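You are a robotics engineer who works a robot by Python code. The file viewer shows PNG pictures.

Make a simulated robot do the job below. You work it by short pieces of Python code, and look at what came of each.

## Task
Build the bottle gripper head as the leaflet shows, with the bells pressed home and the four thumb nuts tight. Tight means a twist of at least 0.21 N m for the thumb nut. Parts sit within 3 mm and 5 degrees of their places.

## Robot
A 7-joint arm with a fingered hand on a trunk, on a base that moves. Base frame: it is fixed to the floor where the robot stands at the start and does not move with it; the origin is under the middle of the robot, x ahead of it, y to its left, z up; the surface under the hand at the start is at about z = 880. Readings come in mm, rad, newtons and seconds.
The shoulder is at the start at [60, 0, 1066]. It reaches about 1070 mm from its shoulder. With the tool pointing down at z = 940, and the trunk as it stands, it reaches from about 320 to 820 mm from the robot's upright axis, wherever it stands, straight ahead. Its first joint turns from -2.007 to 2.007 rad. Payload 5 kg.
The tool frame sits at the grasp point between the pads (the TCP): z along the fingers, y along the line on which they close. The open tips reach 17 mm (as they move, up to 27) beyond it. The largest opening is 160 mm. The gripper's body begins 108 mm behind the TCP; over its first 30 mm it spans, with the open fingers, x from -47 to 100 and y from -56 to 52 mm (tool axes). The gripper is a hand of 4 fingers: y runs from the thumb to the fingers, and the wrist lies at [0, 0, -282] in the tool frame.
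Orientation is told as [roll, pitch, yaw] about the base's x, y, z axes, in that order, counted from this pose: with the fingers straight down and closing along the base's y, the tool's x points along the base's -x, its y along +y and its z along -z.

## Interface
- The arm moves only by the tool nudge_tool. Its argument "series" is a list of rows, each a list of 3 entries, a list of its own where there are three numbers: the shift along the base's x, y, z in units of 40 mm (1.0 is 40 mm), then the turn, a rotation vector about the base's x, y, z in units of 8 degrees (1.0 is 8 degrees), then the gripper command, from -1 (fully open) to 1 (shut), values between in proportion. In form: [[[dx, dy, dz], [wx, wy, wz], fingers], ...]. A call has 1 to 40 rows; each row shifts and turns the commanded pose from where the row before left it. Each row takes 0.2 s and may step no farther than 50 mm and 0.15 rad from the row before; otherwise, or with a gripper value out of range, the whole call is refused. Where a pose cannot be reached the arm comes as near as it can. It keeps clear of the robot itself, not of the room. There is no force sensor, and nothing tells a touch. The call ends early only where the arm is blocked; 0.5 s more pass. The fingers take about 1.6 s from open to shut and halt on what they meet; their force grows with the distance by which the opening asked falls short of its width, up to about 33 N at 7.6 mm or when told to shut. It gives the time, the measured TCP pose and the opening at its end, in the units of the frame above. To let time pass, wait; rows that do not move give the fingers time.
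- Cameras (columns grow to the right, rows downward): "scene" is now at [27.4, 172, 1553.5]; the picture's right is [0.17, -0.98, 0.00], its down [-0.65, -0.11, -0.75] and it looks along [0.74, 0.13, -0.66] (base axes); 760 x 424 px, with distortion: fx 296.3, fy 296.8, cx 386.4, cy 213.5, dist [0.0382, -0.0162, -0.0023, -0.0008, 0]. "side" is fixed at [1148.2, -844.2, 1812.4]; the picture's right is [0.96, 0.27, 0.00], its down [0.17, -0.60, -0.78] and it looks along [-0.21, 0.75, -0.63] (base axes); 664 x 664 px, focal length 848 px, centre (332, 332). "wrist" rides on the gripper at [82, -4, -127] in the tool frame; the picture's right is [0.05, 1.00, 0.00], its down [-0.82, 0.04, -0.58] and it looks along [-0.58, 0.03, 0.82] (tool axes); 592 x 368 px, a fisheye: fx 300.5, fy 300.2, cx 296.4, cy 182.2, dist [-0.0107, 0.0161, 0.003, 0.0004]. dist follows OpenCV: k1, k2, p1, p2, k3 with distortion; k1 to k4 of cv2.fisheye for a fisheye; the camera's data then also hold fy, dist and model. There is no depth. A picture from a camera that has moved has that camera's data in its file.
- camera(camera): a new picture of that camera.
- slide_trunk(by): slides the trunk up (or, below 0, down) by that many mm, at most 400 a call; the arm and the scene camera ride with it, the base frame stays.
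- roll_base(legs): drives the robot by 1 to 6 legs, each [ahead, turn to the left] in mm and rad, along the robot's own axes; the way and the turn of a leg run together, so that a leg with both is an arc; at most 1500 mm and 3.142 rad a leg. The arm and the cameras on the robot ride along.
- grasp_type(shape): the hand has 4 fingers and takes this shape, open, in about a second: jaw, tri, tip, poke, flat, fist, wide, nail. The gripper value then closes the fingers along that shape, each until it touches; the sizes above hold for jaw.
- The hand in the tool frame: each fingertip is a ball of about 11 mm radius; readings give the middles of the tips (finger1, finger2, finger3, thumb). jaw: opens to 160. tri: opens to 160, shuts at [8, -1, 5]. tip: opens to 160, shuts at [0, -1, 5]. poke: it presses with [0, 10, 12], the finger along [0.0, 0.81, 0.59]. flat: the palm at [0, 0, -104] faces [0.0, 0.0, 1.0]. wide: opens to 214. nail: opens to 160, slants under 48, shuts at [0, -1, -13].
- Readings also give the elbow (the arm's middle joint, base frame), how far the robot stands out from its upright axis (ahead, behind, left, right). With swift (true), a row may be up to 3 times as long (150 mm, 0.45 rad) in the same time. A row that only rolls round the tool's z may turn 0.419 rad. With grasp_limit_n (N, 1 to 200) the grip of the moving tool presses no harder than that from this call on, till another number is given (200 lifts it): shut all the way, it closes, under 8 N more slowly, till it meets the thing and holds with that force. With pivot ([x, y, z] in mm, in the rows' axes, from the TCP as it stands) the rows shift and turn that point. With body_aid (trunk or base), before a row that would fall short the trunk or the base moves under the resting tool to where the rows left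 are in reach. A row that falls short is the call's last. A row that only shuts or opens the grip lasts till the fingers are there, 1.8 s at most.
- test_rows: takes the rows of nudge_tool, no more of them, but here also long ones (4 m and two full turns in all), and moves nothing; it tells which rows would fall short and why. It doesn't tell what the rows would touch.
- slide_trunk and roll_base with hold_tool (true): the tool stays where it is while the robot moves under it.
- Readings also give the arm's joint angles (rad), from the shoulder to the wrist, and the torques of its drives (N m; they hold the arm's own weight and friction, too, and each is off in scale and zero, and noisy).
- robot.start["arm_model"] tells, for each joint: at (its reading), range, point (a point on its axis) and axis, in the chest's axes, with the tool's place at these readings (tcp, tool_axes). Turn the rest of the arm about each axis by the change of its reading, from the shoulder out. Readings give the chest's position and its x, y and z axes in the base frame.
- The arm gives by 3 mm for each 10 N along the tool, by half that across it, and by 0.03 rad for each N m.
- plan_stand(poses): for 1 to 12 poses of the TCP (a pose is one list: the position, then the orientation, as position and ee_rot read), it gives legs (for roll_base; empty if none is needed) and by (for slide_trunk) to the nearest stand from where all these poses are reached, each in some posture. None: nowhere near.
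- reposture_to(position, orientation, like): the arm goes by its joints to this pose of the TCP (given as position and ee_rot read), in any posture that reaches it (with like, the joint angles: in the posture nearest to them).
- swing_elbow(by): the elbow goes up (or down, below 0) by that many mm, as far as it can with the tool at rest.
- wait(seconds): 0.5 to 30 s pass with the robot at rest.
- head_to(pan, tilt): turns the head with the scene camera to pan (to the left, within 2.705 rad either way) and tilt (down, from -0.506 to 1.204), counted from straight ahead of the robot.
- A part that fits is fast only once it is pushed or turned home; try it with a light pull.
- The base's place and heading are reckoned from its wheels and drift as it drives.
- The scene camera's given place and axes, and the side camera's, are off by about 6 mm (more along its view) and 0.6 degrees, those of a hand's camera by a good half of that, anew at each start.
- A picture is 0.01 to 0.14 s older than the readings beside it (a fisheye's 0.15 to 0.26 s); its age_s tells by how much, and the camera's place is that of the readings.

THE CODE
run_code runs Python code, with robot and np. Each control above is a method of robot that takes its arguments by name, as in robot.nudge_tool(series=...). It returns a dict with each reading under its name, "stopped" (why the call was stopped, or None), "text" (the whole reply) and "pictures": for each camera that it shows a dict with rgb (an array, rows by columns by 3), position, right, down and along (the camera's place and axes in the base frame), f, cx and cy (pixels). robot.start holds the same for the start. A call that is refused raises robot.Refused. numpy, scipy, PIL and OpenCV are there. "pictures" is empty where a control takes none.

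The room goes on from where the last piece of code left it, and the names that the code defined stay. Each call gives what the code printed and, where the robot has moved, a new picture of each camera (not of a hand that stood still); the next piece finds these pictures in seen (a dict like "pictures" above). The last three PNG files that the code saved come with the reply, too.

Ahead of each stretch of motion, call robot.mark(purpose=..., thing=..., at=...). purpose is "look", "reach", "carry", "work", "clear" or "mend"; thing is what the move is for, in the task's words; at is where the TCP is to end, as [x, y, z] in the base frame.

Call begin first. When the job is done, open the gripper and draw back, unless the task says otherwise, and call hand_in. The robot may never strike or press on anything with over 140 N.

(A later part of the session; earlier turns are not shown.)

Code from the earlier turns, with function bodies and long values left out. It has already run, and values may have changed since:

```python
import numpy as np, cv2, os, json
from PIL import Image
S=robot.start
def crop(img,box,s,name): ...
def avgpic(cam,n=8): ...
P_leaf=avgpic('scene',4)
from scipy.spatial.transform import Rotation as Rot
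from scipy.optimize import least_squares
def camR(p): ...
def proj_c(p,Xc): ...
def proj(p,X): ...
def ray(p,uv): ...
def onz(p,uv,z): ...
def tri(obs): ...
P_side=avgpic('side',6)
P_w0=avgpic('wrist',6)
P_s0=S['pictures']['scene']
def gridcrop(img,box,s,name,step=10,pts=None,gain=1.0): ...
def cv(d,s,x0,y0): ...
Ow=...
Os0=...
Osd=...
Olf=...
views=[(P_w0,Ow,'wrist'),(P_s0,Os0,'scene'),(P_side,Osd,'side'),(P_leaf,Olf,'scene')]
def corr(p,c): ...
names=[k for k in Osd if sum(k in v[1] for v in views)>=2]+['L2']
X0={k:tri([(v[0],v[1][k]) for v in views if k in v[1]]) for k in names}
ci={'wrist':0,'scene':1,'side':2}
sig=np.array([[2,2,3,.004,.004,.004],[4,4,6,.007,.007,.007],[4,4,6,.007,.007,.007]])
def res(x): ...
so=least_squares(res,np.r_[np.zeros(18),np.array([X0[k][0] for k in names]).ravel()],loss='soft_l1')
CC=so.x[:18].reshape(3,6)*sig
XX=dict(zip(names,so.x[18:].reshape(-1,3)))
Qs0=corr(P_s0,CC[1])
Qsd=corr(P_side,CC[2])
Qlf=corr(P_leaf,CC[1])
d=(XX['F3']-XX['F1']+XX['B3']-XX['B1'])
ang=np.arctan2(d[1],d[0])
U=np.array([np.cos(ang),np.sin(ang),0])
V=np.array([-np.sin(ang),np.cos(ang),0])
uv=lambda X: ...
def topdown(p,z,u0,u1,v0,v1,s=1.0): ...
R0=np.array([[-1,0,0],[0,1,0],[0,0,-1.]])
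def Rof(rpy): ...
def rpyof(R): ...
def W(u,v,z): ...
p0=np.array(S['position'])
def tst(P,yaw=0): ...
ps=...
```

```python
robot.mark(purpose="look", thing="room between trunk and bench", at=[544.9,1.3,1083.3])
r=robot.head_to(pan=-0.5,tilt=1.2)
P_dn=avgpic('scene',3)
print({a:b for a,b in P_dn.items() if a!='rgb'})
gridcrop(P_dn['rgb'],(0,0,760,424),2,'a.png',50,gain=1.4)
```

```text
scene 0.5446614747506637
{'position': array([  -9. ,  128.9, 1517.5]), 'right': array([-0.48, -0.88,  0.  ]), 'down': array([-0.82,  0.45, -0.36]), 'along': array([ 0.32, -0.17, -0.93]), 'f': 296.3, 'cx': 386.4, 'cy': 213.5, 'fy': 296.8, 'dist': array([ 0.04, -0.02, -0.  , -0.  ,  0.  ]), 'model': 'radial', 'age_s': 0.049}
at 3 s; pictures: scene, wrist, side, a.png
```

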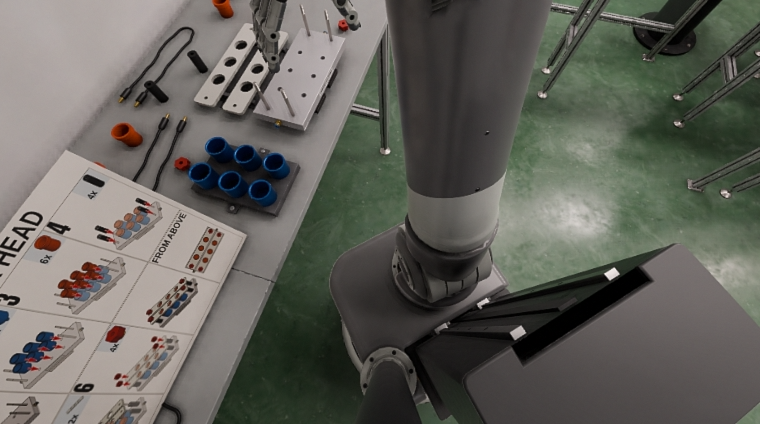

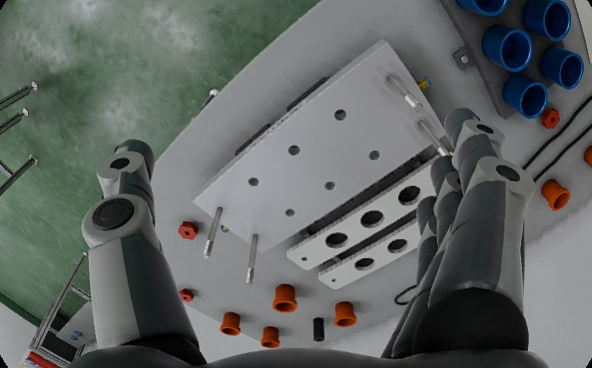

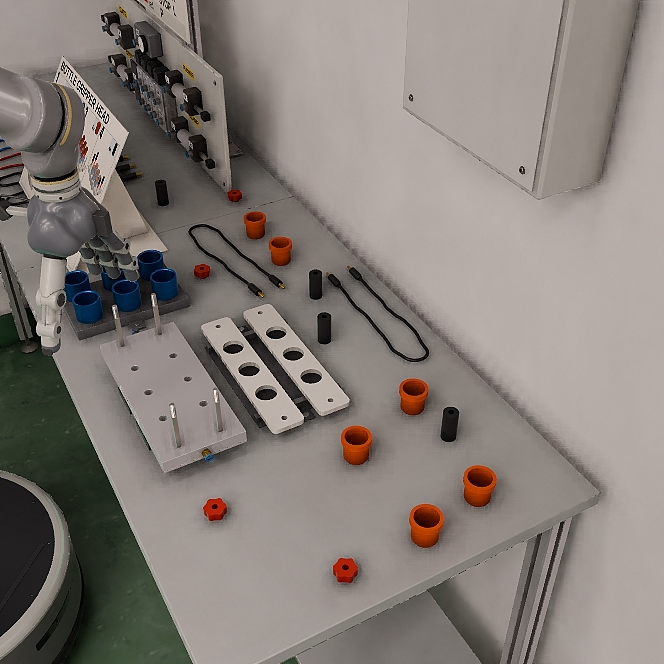

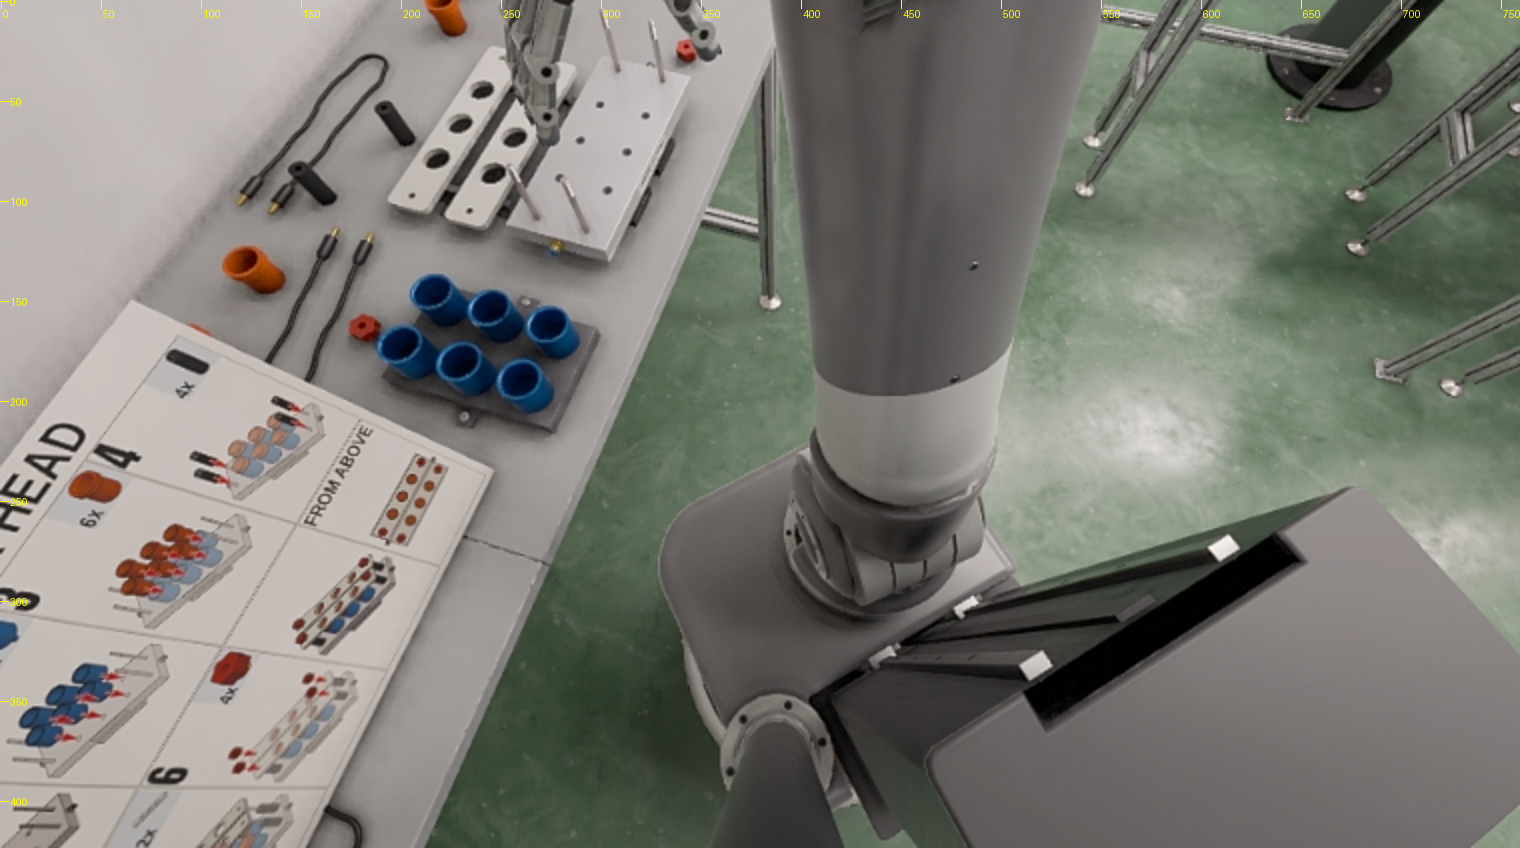

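```python
Qdn=corr(P_dn,CC[1])
for z in [750,800,850,900,950,966]:
    print(z,'ring',onz(Qdn,(436,272),z)[:2],'mast',onz(Qdn,(388,375),z)[:2],'front edge',onz(Qdn,(400,226),z)[:2],onz(Qdn,(345,253),z)[:2],'corner',onz(Qdn,(330,280),z)[:2],'left',onz(Qdn,(338,310),z)[:2],onz(Qdn,(362,365),z)[:2],'right',onz(Qdn,(497,262),z)[:2])
AM=S['arm_model']; q_at=np.array(AM['at']); AX=np.array(AM['axis']); PT=np.array(AM['point']); RNG=np.array(AM['range'])
def fk(q):
    R=np.eye(3);t=np.zeros(3);pts=[]
    for i in range(7):
        pts.append(R@PT[i]+t)
        Ri=Rot.from_rotvec(AX[i]/np.linalg.norm(AX[i])*(q[i]-q_at[i])).as_matrix()
        t=R@(PT[i]-Ri@PT[i])+t; R=R@Ri
    return R@np.array(AM['tcp'])+t, R@np.array(AM['tool_axes']).T, np.array(pts)
print(fk(np.zeros(7)))
```

```text
750 ring [ 64.9  -51.88] mast [-79.44 165.5 ] front edge [216.62 -31.99] [220.11 130.94] corner [175.24 193.97] left [100.25 206.42] [-33.76 208.07] right [  12.55 -203.04]
800 ring [ 60.6  -40.33] mast [-74.22 162.71] front edge [202.31 -21.76] [205.57 130.43] corner [163.66 189.3 ] left [ 93.61 200.93] [-31.55 202.47] right [  11.7  -181.53]
850 ring [ 56.3  -28.79] mast [-69.   159.92] front edge [188.   -11.53] [191.03 129.91] corner [152.08 184.63] left [ 86.98 195.44] [-29.35 196.87] right [  10.85 -160.01]
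900 ring [ 51.99 -17.24] mast [-63.79 157.13] front edge [173.69  -1.29] [176.5 129.4] corner [140.5  179.96] left [ 80.34 189.95] [-27.14 191.27] right [  10.  -138.5]
950 ring [47.69 -5.7 ] mast [-58.57 154.34] front edge [159.38   8.94] [161.96 128.89] corner [128.92 175.29] left [ 73.71 184.46] [-24.94 185.67] right [   9.15 -116.98]
966 ring [46.31 -2.  ] mast [-56.9  153.44] front edge [154.8   12.22] [157.3  128.73] corner [125.21 173.8 ] left [ 71.59 182.7 ] [-24.23 183.88] right [   8.88 -110.1 ]
(array([  60.04,   -0.1 , 1061.74]), array([[ 0., -1., -0.],
       [ 1.,  0., -0.],
       [ 0., -0.,  1.]]), array([[ 60.  ,  -0.1 , -99.9 ],
       [ 60.  ,  -0.1 ,   0.1 ],
       [ 59.97,  -0.05, 116.14],
       [ 99.52,  -0.1 , 386.94],
       [ 59.98,  -0.05, 512.68],
       [ 60.03,  -0.11, 780.04],
       [ 60.03,  -0.12, 850.04]]))
at 3 s; pictures: none, as the robot has not moved
```

```python
gridcrop(P_s0['rgb'],(370,0,510,90),8,'a.png',10)
gridcrop(P_side['rgb'],(380,60,664,230),4,'b.png',20)
for nm,o in [('cab FL',[(Qs0,(406,68.5)),(Qsd,(403,108)),(Qlf,(728,43))]),('cab FR',[(Qs0,(479,53)),(Qsd,(535,198))]),('cab RL',[(Qs0,(388,63)),(Qlf,(693,29))]),('chart BR',[(Qlf,(348,108)),(Qsd,(190,44))]),('pusher tip',[(Qlf,(396.5,154)),(Qsd,(205,115.5)),(Qs0,(196,238.5))])]:
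    X,e=tri(o);print(nm,uv(X),e)
```

```text
cab FL [ 464.13  863.75 1310.02] [4.5, 0.3, 4.5]
cab FR [ 753.19  864.25 1308.74] [0.2, 0.2]
cab RL [ 478.37  982.03 1297.55] [1.6, 1.6]
chart BR [-304.64  829.67 1165.01] [1.1, 1.1]
pusher tip [-182.98  803.21 1055.32] [0.9, 0.7, 1.5]
at 3 s; pictures: a.png, b.png
```

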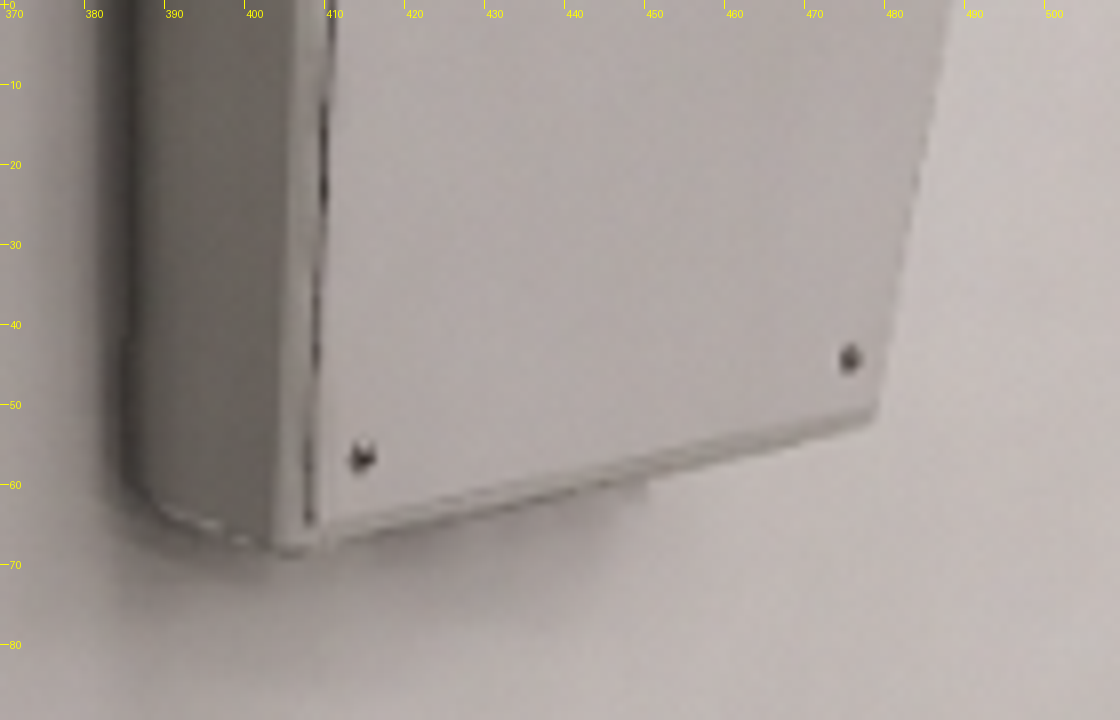

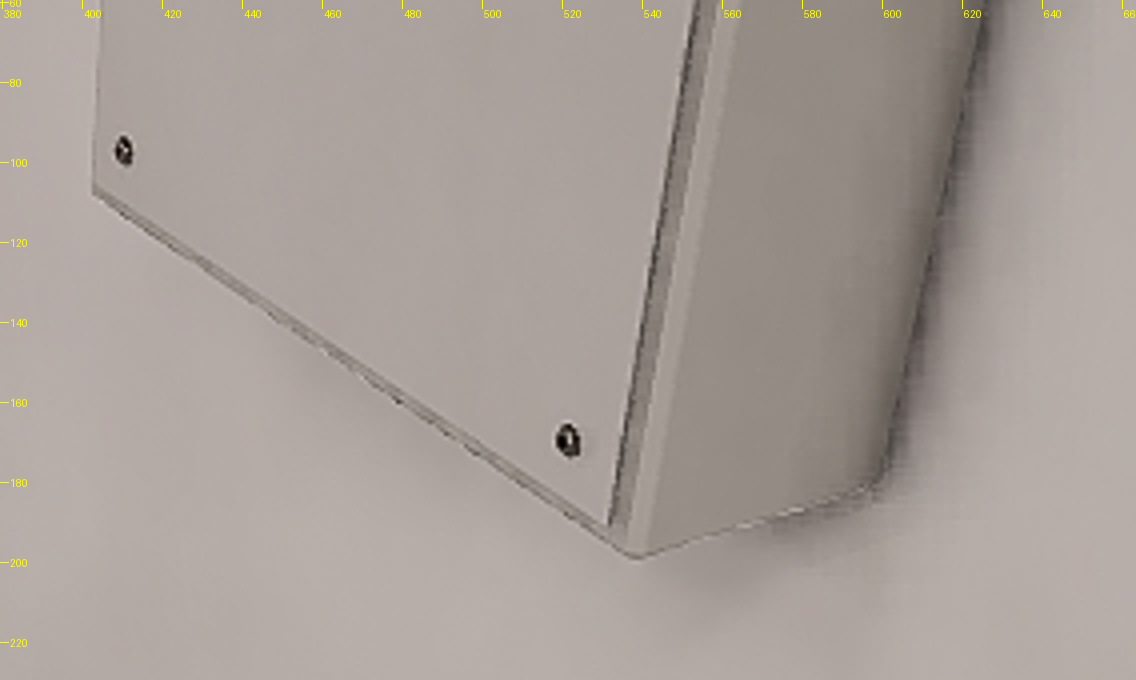

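```python
print([uv(onz(Qdn,q,0)).round() for q in [(542,93),(546,70),(678,123),(690,185)]])
def simlegs(st,legs,n=1):
    x,y,h=st;out=[]
    for a,t in legs:
        for i in range(n):
            aa,tt=a/n,t/n
            if abs(tt)<1e-9: x+=aa*np.cos(h);y+=aa*np.sin(h)
            else: r=aa/tt;x+=r*(np.sin(h+tt)-np.sin(h));y-=r*(np.cos(h+tt)-np.cos(h))
            h+=tt;out.append((x,y,h))
    return np.array(out)
st=(*uv(np.array([1.4,-1.9,0]))[:2],-ang-0.001)
def mk(x): return [[60,x[0]],[x[1],0],[130,np.pi/2-st[2]-x[0]]]
so=least_squares(lambda x:simlegs(st,mk(x))[-1][:2]-[375,114],[-.7,230]); legs=[[float(a),float(b)] for a,b in mk(so.x)]
tr=simlegs(st,legs,10); print(legs,tr[-1],'max corner v',(tr[:,1]+110*np.sin(tr[:,2])+125*np.abs(np.cos(tr[:,2]))+70).max())
robot.mark(purpose="reach", thing="bells", at=[float(a) for a in W(375,659,1083)])
r=robot.roll_base(legs=legs); print(r['text'])
r=robot.head_to(pan=-0.2,tilt=0.95)
```

```text
[array([1562., -443.,    0.]), array([1763., -445.,    0.]), array([ 1553., -1248.,     0.]), array([ 1131., -1294.,     0.])]
[[60.0, -0.7627700895369656], [237.16493581683156, 0.0], [130.0, 1.542328864862741]] [375.   114.     1.57] max corner v 301.16806472101575
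time_s: 10.9
position: [744.5, 188.1, 1083.2]
ee_rot: [0.002, 0.0, 0.756]
grip_width: 159.9
shape: jaw
fingertips: [[30.3, 89.3, 5.7], [0.4, 89.8, 5.7], [-30.3, 90.3, 7.0], [0.0, -92.2, 4.1]]
joint angles: [0.099, 0.154, 0.113, 1.716, -0.459, 1.513, -1.995]
joint torques: [0.47, -12.45, -1.13, -10.27, 0.19, -0.06, -0.13]
elbow: [466.0, -83.1, 1441.8]
trunk travel left (down, up): [-675.0, 315.0]
robot x, y, heading: [351.9, -188.1, 0.757]
stands out: [606.0, 302.0, 345.0, 345.0]
chest position: [349.8, -186.0, 1066.0]
chest axes: [[0.7275, 0.6861, -0.0001], [-0.6861, 0.7275, 0.0], [0.0001, 0.0001, 1.0]]
head pan, tilt: [-0.499, 1.201]
at 12 s; pictures: scene, wrist, side
```

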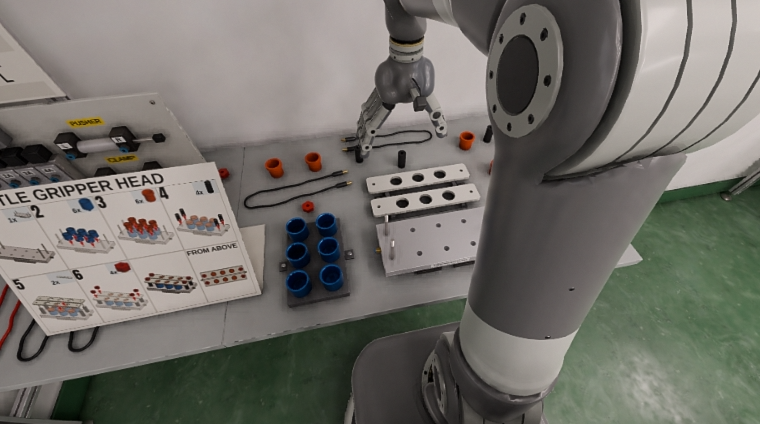

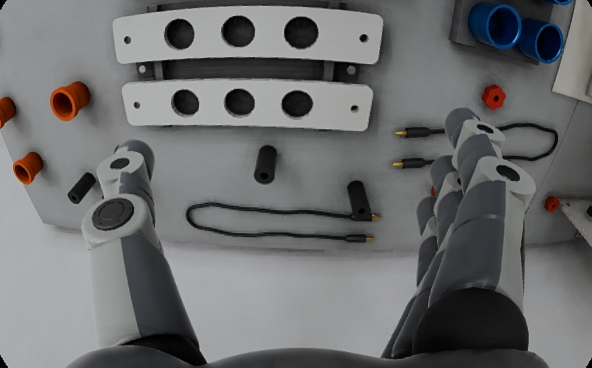

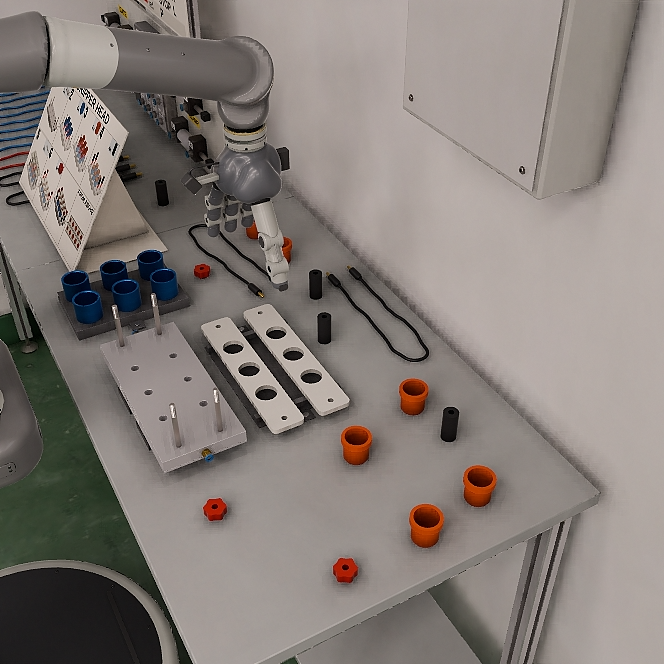

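```python
LOG=[]
def snap(tag,cams=('wrist',),n=3):
    out={}
    for c in cams:
        ims=[]
        for i in range(n):
            r=robot.camera(camera=c); p=r['pictures'][c]; ims.append(p['rgb'].astype(np.float32))
        q=dict(p); q['rgb']=np.mean(ims,0).round().astype(np.uint8); q['tag']=tag; q['cam']=c
        q['tcp']=np.array(r['position']) if 'position' in r else None
        q['rot']=np.array(r['ee_rot']) if 'ee_rot' in r else None
        q['tips']=r.get('fingertips'); q['q']=r.get('joint angles')
        out[c]=q; LOG.append(q)
    return out
A1=snap('stand',('wrist','scene','side'))
print({k:v for k,v in A1['wrist'].items() if k!='rgb'})
robot.mark(purpose="reach", thing="bell", at=[float(a) for a in W(100,427,930)])
r=robot.grasp_type(shape='tip'); print(r['text'])
A2=snap('tip',('wrist','scene','side'))
gridcrop(A2['side']['rgb'],(160,90,340,310),5,'a.png',20)
gridcrop(A2['scene']['rgb'],(330,30,480,180),6,'b.png',20)
```

```text
{'position': array([ 689.3,  129.1, 1209. ]), 'right': array([-0.72,  0.69, -0.  ]), 'down': array([0.56, 0.59, 0.58]), 'along': array([ 0.4 ,  0.42, -0.82]), 'f': 300.5, 'cx': 296.4, 'cy': 182.2, 'fy': 300.2, 'dist': array([-0.01,  0.02,  0.  ,  0.  ]), 'model': 'fisheye', 'age_s': 0.231, 'tag': 'stand', 'cam': 'wrist', 'tcp': None, 'rot': None, 'tips': None, 'q': None}
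time_s: 13.0
position: [744.3, 188.1, 1083.3]
ee_rot: [0.002, 0.0, 0.756]
grip_width: 159.9
shape: tip
fingertips: [[29.3, 123.4, -12.6], [0.4, 89.8, 5.7], [-30.2, 123.1, -13.1], [-0.1, -94.2, 4.2]]
joint angles: [0.099, 0.154, 0.113, 1.716, -0.459, 1.513, -1.995]
joint torques: [-0.54, -12.63, -1.48, -9.99, 0.16, -0.01, -0.06]
elbow: [468.3, -82.0, 1445.0]
trunk travel left (down, up): [-675.0, 315.0]
robot x, y, heading: [351.8, -188.2, 0.757]
stands out: [606.0, 302.0, 345.0, 345.0]
chest position: [349.6, -186.1, 1066.0]
chest axes: [[0.7277, 0.6859, -0.0001], [-0.6859, 0.7277, -0.0001], [0.0, 0.0001, 1.0]]
head pan, tilt: [-0.202, 0.949]
at 13 s; pictures: scene, wrist, side, a.png, b.png
```

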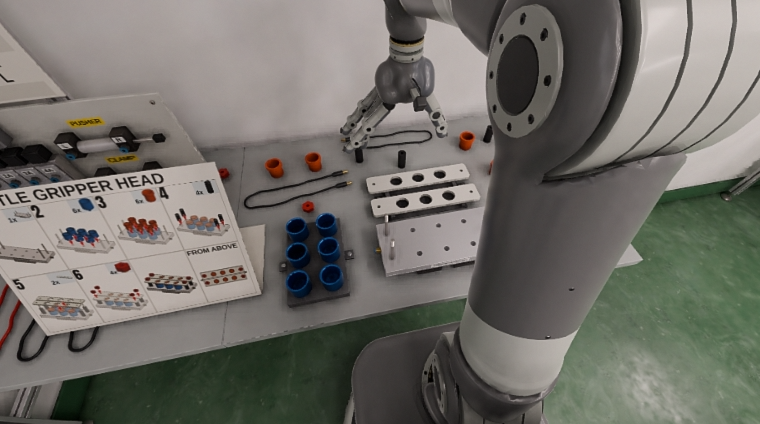

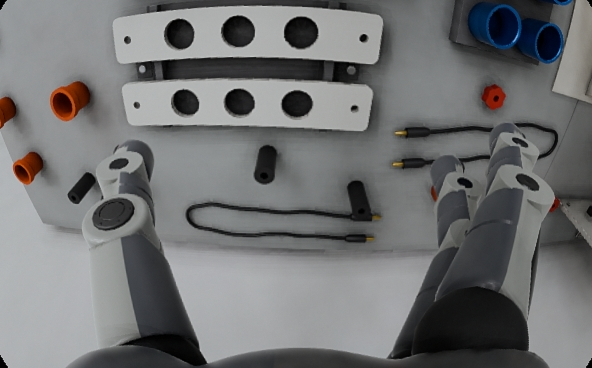

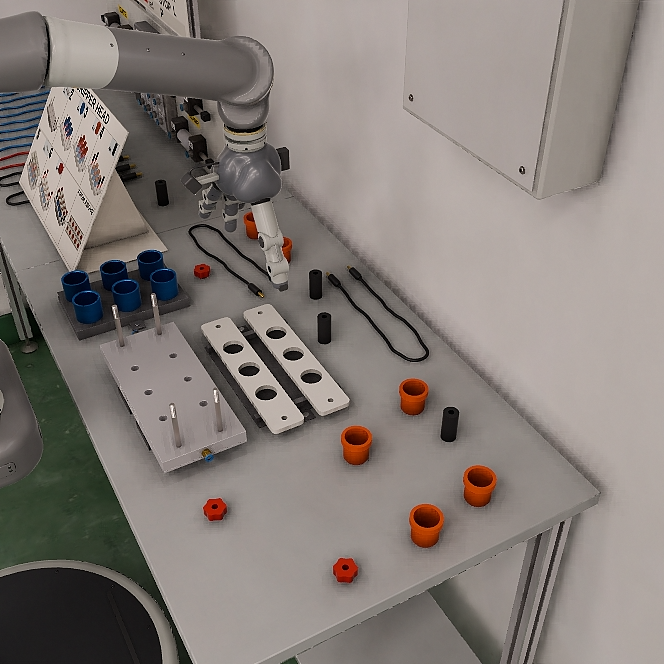

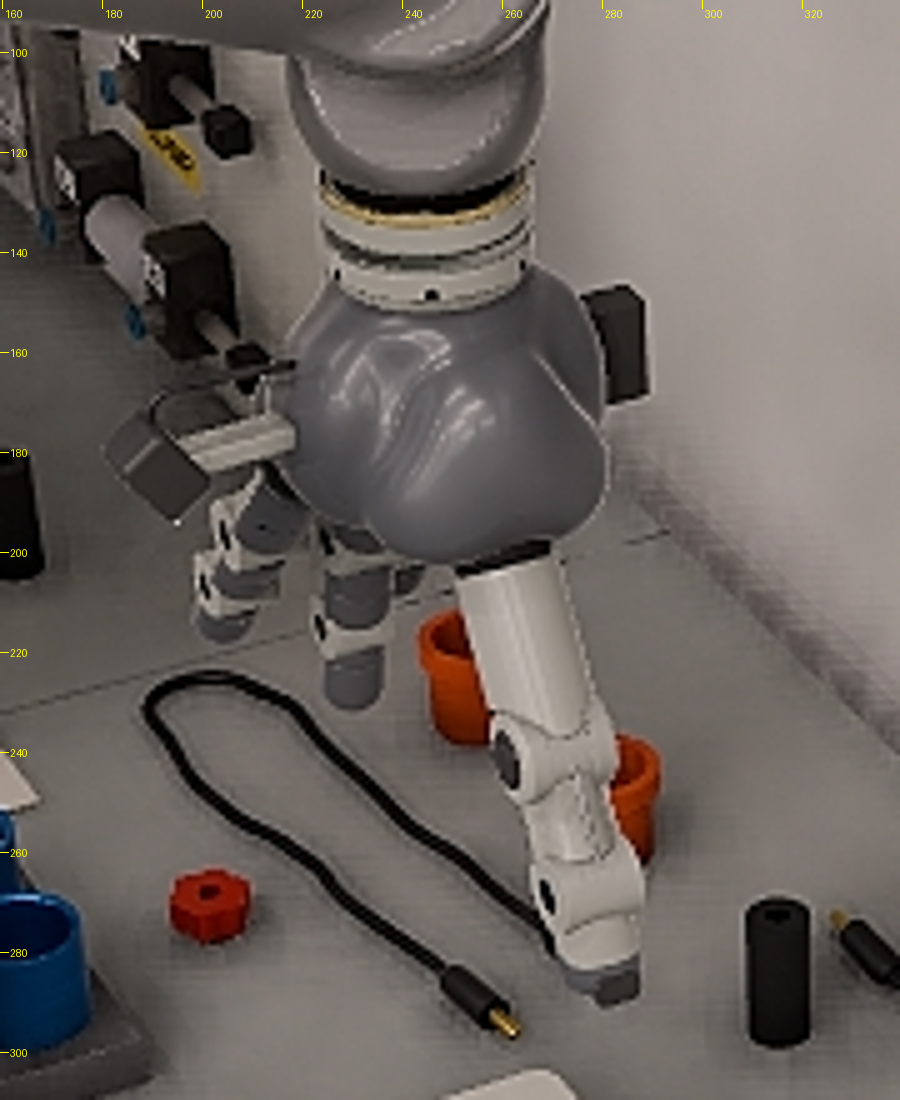

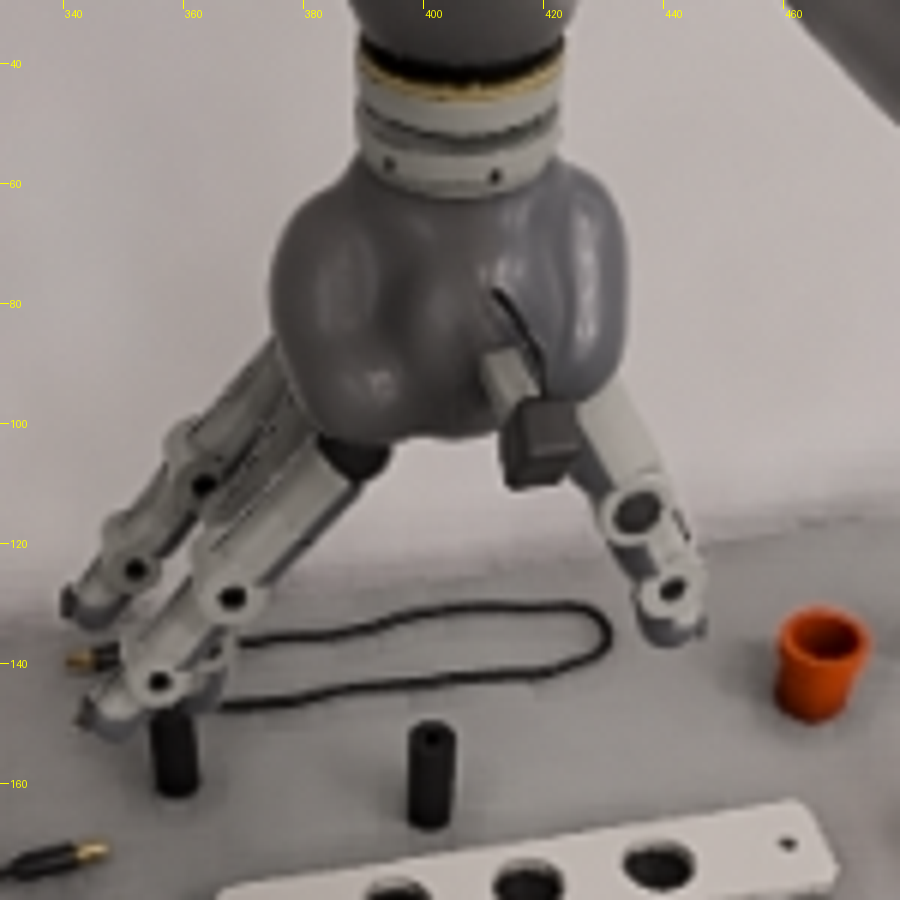

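```python
from scipy.ndimage import map_coordinates, gaussian_filter
pw=A2['wrist']; Qw1=corr(pw,CC[0])
Ow1=dict(a_R=(127,40),a3=(179,34),a2=(238,31),a1=(301,32),a_L=(363,38),b_R=(137,105),b3=(185,103),b2=(239,103),b1=(297,105),b_L=(355,109),nc=(494,99),s2=(264,177),s1=(361,213),oa=(64,105),od=(23,172),nd=(554,205))
def T2(x,X):
    c,s=np.cos(x[2]),np.sin(x[2]);X=np.atleast_2d(X)-[650,20,0]
    return np.c_[c*X[:,0]-s*X[:,1]+x[0]+650,s*X[:,0]+c*X[:,1]+x[1]+20,X[:,2]+x[3]]
ks=list(Ow1);so=least_squares(lambda x:(proj(Qw1,T2(x,np.array([XX[k] for k in ks])))-np.array([Ow1[k] for k in ks])).ravel(),[0,0,0,0],loss='soft_l1')
print(so.x,so.x[2],so.fun.reshape(-1,2).T)
DR=so.x
X1={k:T2(DR,XX[k])[0] for k in XX}
ang1=ang+DR[2]; U=np.array([np.cos(ang1),np.sin(ang1),0]);V=np.array([-np.sin(ang1),np.cos(ang1),0])
print({k:uv(X1[k]).round(0).tolist() for k in ['F1','B3','R3','L1','nd','od']}, 'robot',uv(np.array([351.8,-188.2,0])),np.degrees(0.757-ang1))
def rays(p,uvs):
    uvs=np.atleast_2d(np.array(uvs,float));f=p['f']; fy=p.get('fy',f); m=p.get('model')
    x=(uvs[:,0]-p['cx'])/f; y=(uvs[:,1]-p['cy'])/fy
    if m=='fisheye':
        k=p['dist']; td=np.hypot(x,y)+1e-12; th=td
        for i in range(12): th=td/(1+k[0]*th**2+k[1]*th**4+k[2]*th**6+k[3]*th**8)
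        d=np.c_[x/td*np.sin(th),y/td*np.sin(th),np.cos(th)]
    elif m=='radial':
        K=np.array([[f,0,p['cx']],[0,fy,p['cy']],[0,0,1]])
        q=cv2.undistortPointsIter(uvs[:,None,:],K,np.array(p['dist']),None,None,(3,50,1e-9))[:,0]
        d=np.c_[q,np.ones(len(q))]
    else: d=np.c_[x,y,np.ones(len(x))]
    return d/np.linalg.norm(d,axis=1)[:,None]   # camera axes
def circ(c,r,n=48,ax=None):
    t=np.arange(n)*2*np.pi/n; P=np.c_[np.cos(t),np.sin(t),0*t]*r
    if ax is not None: P=Rot.from_rotvec([-ax[1],ax[0],0]).apply(P)
    return P+c
def show(p,X,s,name,half=40,pts=None,gain=1.3):
    c=proj(p,X)[0].round().astype(int);h,w=p['rgb'].shape[:2]
    hx,hy=(half,half) if np.isscalar(half) else half
    box=(max(0,c[0]-hx),max(0,c[1]-hy),min(w,c[0]+hx),min(h,c[1]+hy))
    gridcrop(p['rgb'],box,s,name,10,None if pts is None else proj(p,pts),gain)
pts=np.vstack([circ(X1[k],15.5,24) for k in ['a1','a2','a3','b1','b2','b3']]+[circ(X1[k],4.5,10) for k in ['a_L','a_R','b_L','b_R']]+[circ(X1[k],23.5,24) for k in ['R3','L3']]+[circ(X1[k],21.5,24) for k in ['oa','od']]+[circ(X1[k],10,16) for k in ['s1','s2','s3']]+[circ(X1[k],15,16) for k in ['nc','nd']])
gridcrop(pw['rgb'],(0,0,592,240),3,'a.png',20,proj(Qw1,pts),1.3)
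```

```text
[12.35 -3.42 -0.02 -4.52] -0.0203945395765594 [[ 0.06  0.11  0.16 -0.03  0.64 -0.66 -0.15  0.1   0.25 -0.33  0.41  0.17  0.48 -1.01 -1.59 -2.48]
 [-0.12  0.32  0.84  1.11  0.88 -0.22  0.11 -0.01 -0.31 -0.27 -0.48 -1.95 -2.67 -0.01  1.27 -0.15]]
{'F1': [374.0, 460.0, 923.0], 'B3': [503.0, 524.0, 924.0], 'R3': [172.0, 583.0, 936.0], 'L1': [101.0, 443.0, 935.0], 'nd': [-112.0, 845.0, 896.0], 'od': [820.0, 802.0, 924.0]} robot [378.55 126.04   0.  ] 89.93329420521168
at 13 s; pictures: a.png
```

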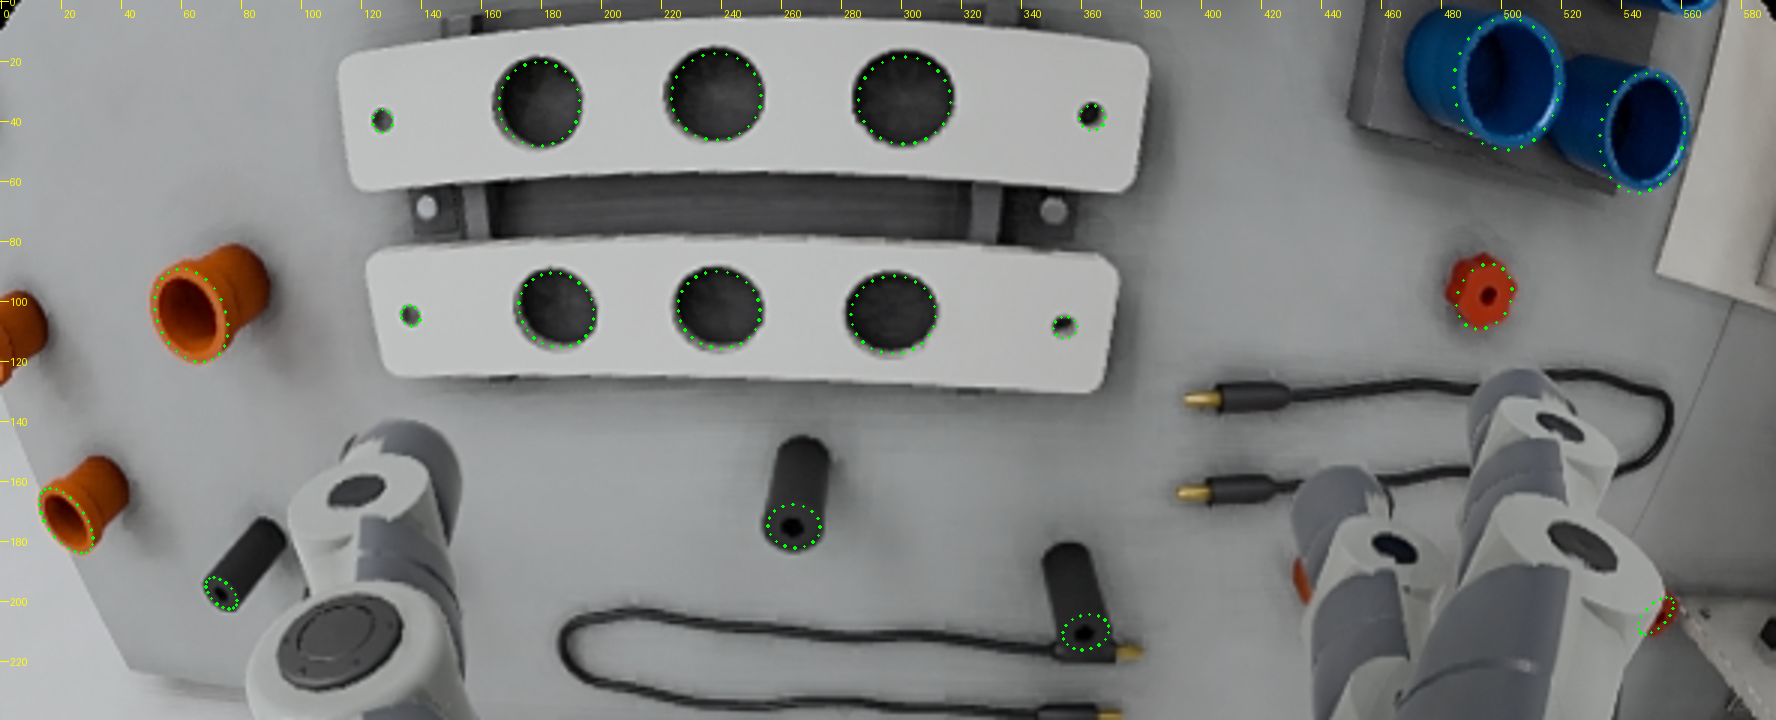

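```python
from scipy.spatial.transform import Slerp
def Rphi(phi,tilt=0,lean=0):
    # phi: direction of tool +y in bench axes (deg); tilt: about tool y; lean: about tool x
    a=np.radians(phi)+ang1
    y=np.array([np.cos(a),np.sin(a),0]);z=np.array([0,0,-1.]);x=np.cross(y,z)
    return np.c_[x,y,z]@Rot.from_euler('y',tilt,degrees=True).as_matrix()@Rot.from_euler('x',lean,degrees=True).as_matrix()
class St: pass
st=St(); st.r=r; st.p=np.array(r['position']); st.R=Rof(r['ee_rot']); st.cp=st.p.copy(); st.cR=st.R.copy(); st.g=-1.0
def upd(r):
    st.r=r; st.p=np.array(r['position']); st.R=Rof(r['ee_rot'])
def gw(w): return float(np.clip(1-w/80.,-1,1))
def phiof(R): return np.degrees(np.arctan2(R[:,1]@V,R[:,1]@U))
def status():
    e=st.p-st.cp; er=Rot.from_matrix(st.R@st.cR.T).as_rotvec()
    print('tcp',uv(st.p),'phi %.1f'%phiof(st.R),'err',uv(e),'rerr(mrad)',uv(er*1000).round(0),'w',st.r['grip_width'],'q',st.r['joint angles'],'stop',st.r['stopped'])
def plan(wps,v=160,w=0.6,blend=1,ease=True):
    # wps: (pos,R,g[,v]); returns dense poses at 0.2 s
    P=[st.cp];Rs=[st.cR];G=[st.g];T=[0]
    for wp in wps:
        p=P[-1] if wp[0] is None else np.array(wp[0],float);R=Rs[-1] if wp[1] is None else wp[1];g=G[-1] if wp[2] is None else wp[2]
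        vv=wp[3] if len(wp)>3 else v
        t=max(np.linalg.norm(p-P[-1])/vv,np.linalg.norm(Rot.from_matrix(R@Rs[-1].T).as_rotvec())/w,0.1)
        P.append(p);Rs.append(R);G.append(g);T.append(T[-1]+t)
    T=np.array(T);n=int(np.ceil(T[-1]/0.2-1e-6));ts=np.linspace(0,T[-1],n+1)
    P=np.array(P);Pd=np.stack([np.interp(ts,T,P[:,i]) for i in range(3)],1);Gd=np.interp(ts,T,G)
    Rd=Slerp(T,Rot.from_matrix(np.array(Rs)))(np.clip(ts,0,T[-1]))
    dP=np.diff(Pd,axis=0);dR=(Rd[1:]*Rd[:-1].inv()).as_rotvec();Gd=Gd[1:]
    for b in range(blend):
        z=np.zeros((1,3));dP=(np.r_[dP,z]+np.r_[z,dP])/2;dR=(np.r_[dR,z]+np.r_[z,dR])/2;Gd=np.r_[Gd,Gd[-1]]
    Rr=Rot.from_matrix(st.cR)
    for d in dR[:-1]: Rr=Rot.from_rotvec(d)*Rr
    dR[-1]=(Rot.from_matrix(Rs[-1])*Rr.inv()).as_rotvec()
    rows=[[[float(a) for a in dP[i]/40],[float(a) for a in np.degrees(dR[i])/8],float(Gd[i])] for i in range(len(dP))]
    return rows,P[-1],Rs[-1],G[-1]
def go(wps,v=160,w=0.6,blend=1,test=True,quiet=False,**kw):
    rows,p,R,g=plan(wps,v,w,blend)
    assert len(rows)<=40,len(rows)
    if test:
        t=robot.test_rows(series=rows)['text']
        if not t.startswith('every row'): raise RuntimeError(t)
    r=robot.nudge_tool(series=rows,**kw); st.cp,st.cR,st.g=p,R,g; upd(r)
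    if not quiet: status()
    return r
def grip(g,n=1,**kw):
    r=robot.nudge_tool(series=[[[0,0,0],[0,0,0],float(g)]]*n,**kw); st.g=g; upd(r); status(); print('tips',r['fingertips']); return r
def snap(tag,cams=('wrist',),n=3):
    out={}
    for c in cams:
        ims=[]
        for i in range(n):
            p=robot.camera(camera=c)['pictures'][c]; ims.append(p['rgb'].astype(np.float32))
        q=dict(p); q['rgb']=np.mean(ims,0).round().astype(np.uint8); q['tag']=tag; q['cam']=c
        q['tcp']=st.p.copy(); q['R']=st.R.copy(); q['tips']=np.array(st.r['fingertips']); q['q']=st.r['joint angles']; q['cp']=st.cp.copy(); q['cR']=st.cR.copy()
        out[c]=q; LOG.append(q)
    return out if len(cams)>1 else out[cams[0]]
def mark(purpose,thing,at): robot.mark(purpose=purpose,thing=thing,at=[round(float(a),1) for a in at])
for q in A2.values(): q.update(tcp=st.p.copy(),R=st.R.copy(),tips=np.array(r['fingertips']))
mark('reach','bell',W(172,583,930))
go([(W(275,600,1060),Rphi(110),gw(100))])
B1=snap('way1',('wrist','scene','side'))
go([(W(185,585,1010),Rphi(50),gw(66)),(W(172,583,985),Rphi(45),gw(66))])
B2=snap('preR3',('wrist','scene','side'))
print(st.r['fingertips'])
Image.fromarray(B1['wrist']['rgb']).resize((1184,736),Image.BICUBIC).save('a.png')
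Image.fromarray(B2['wrist']['rgb']).resize((1776,1104),Image.BICUBIC).save('b.png')
```

```text
tcp [ 275.76  598.8  1059.9 ] phi 110.0 err [ 0.76 -1.2  -0.1 ] rerr(mrad) [-0.  1. -0.] w 99.7 q [-0.079, 0.019, 0.162, 1.934, -0.403, 1.403, -0.51] stop None
tcp [171.87 582.46 983.7 ] phi 45.1 err [-0.13 -0.54 -1.3 ] rerr(mrad) [-2.  1.  2.] w 66.2 q [-0.262, 0.145, 0.232, 1.995, -0.361, 1.182, 0.969] stop None
[[29.3, 121.2, -12.6], [0.2, 43.8, 6.1], [-29.9, 125.2, -14.9], [0.3, -44.8, 4.4]]
at 18 s; pictures: scene, wrist, side, a.png, b.png
```

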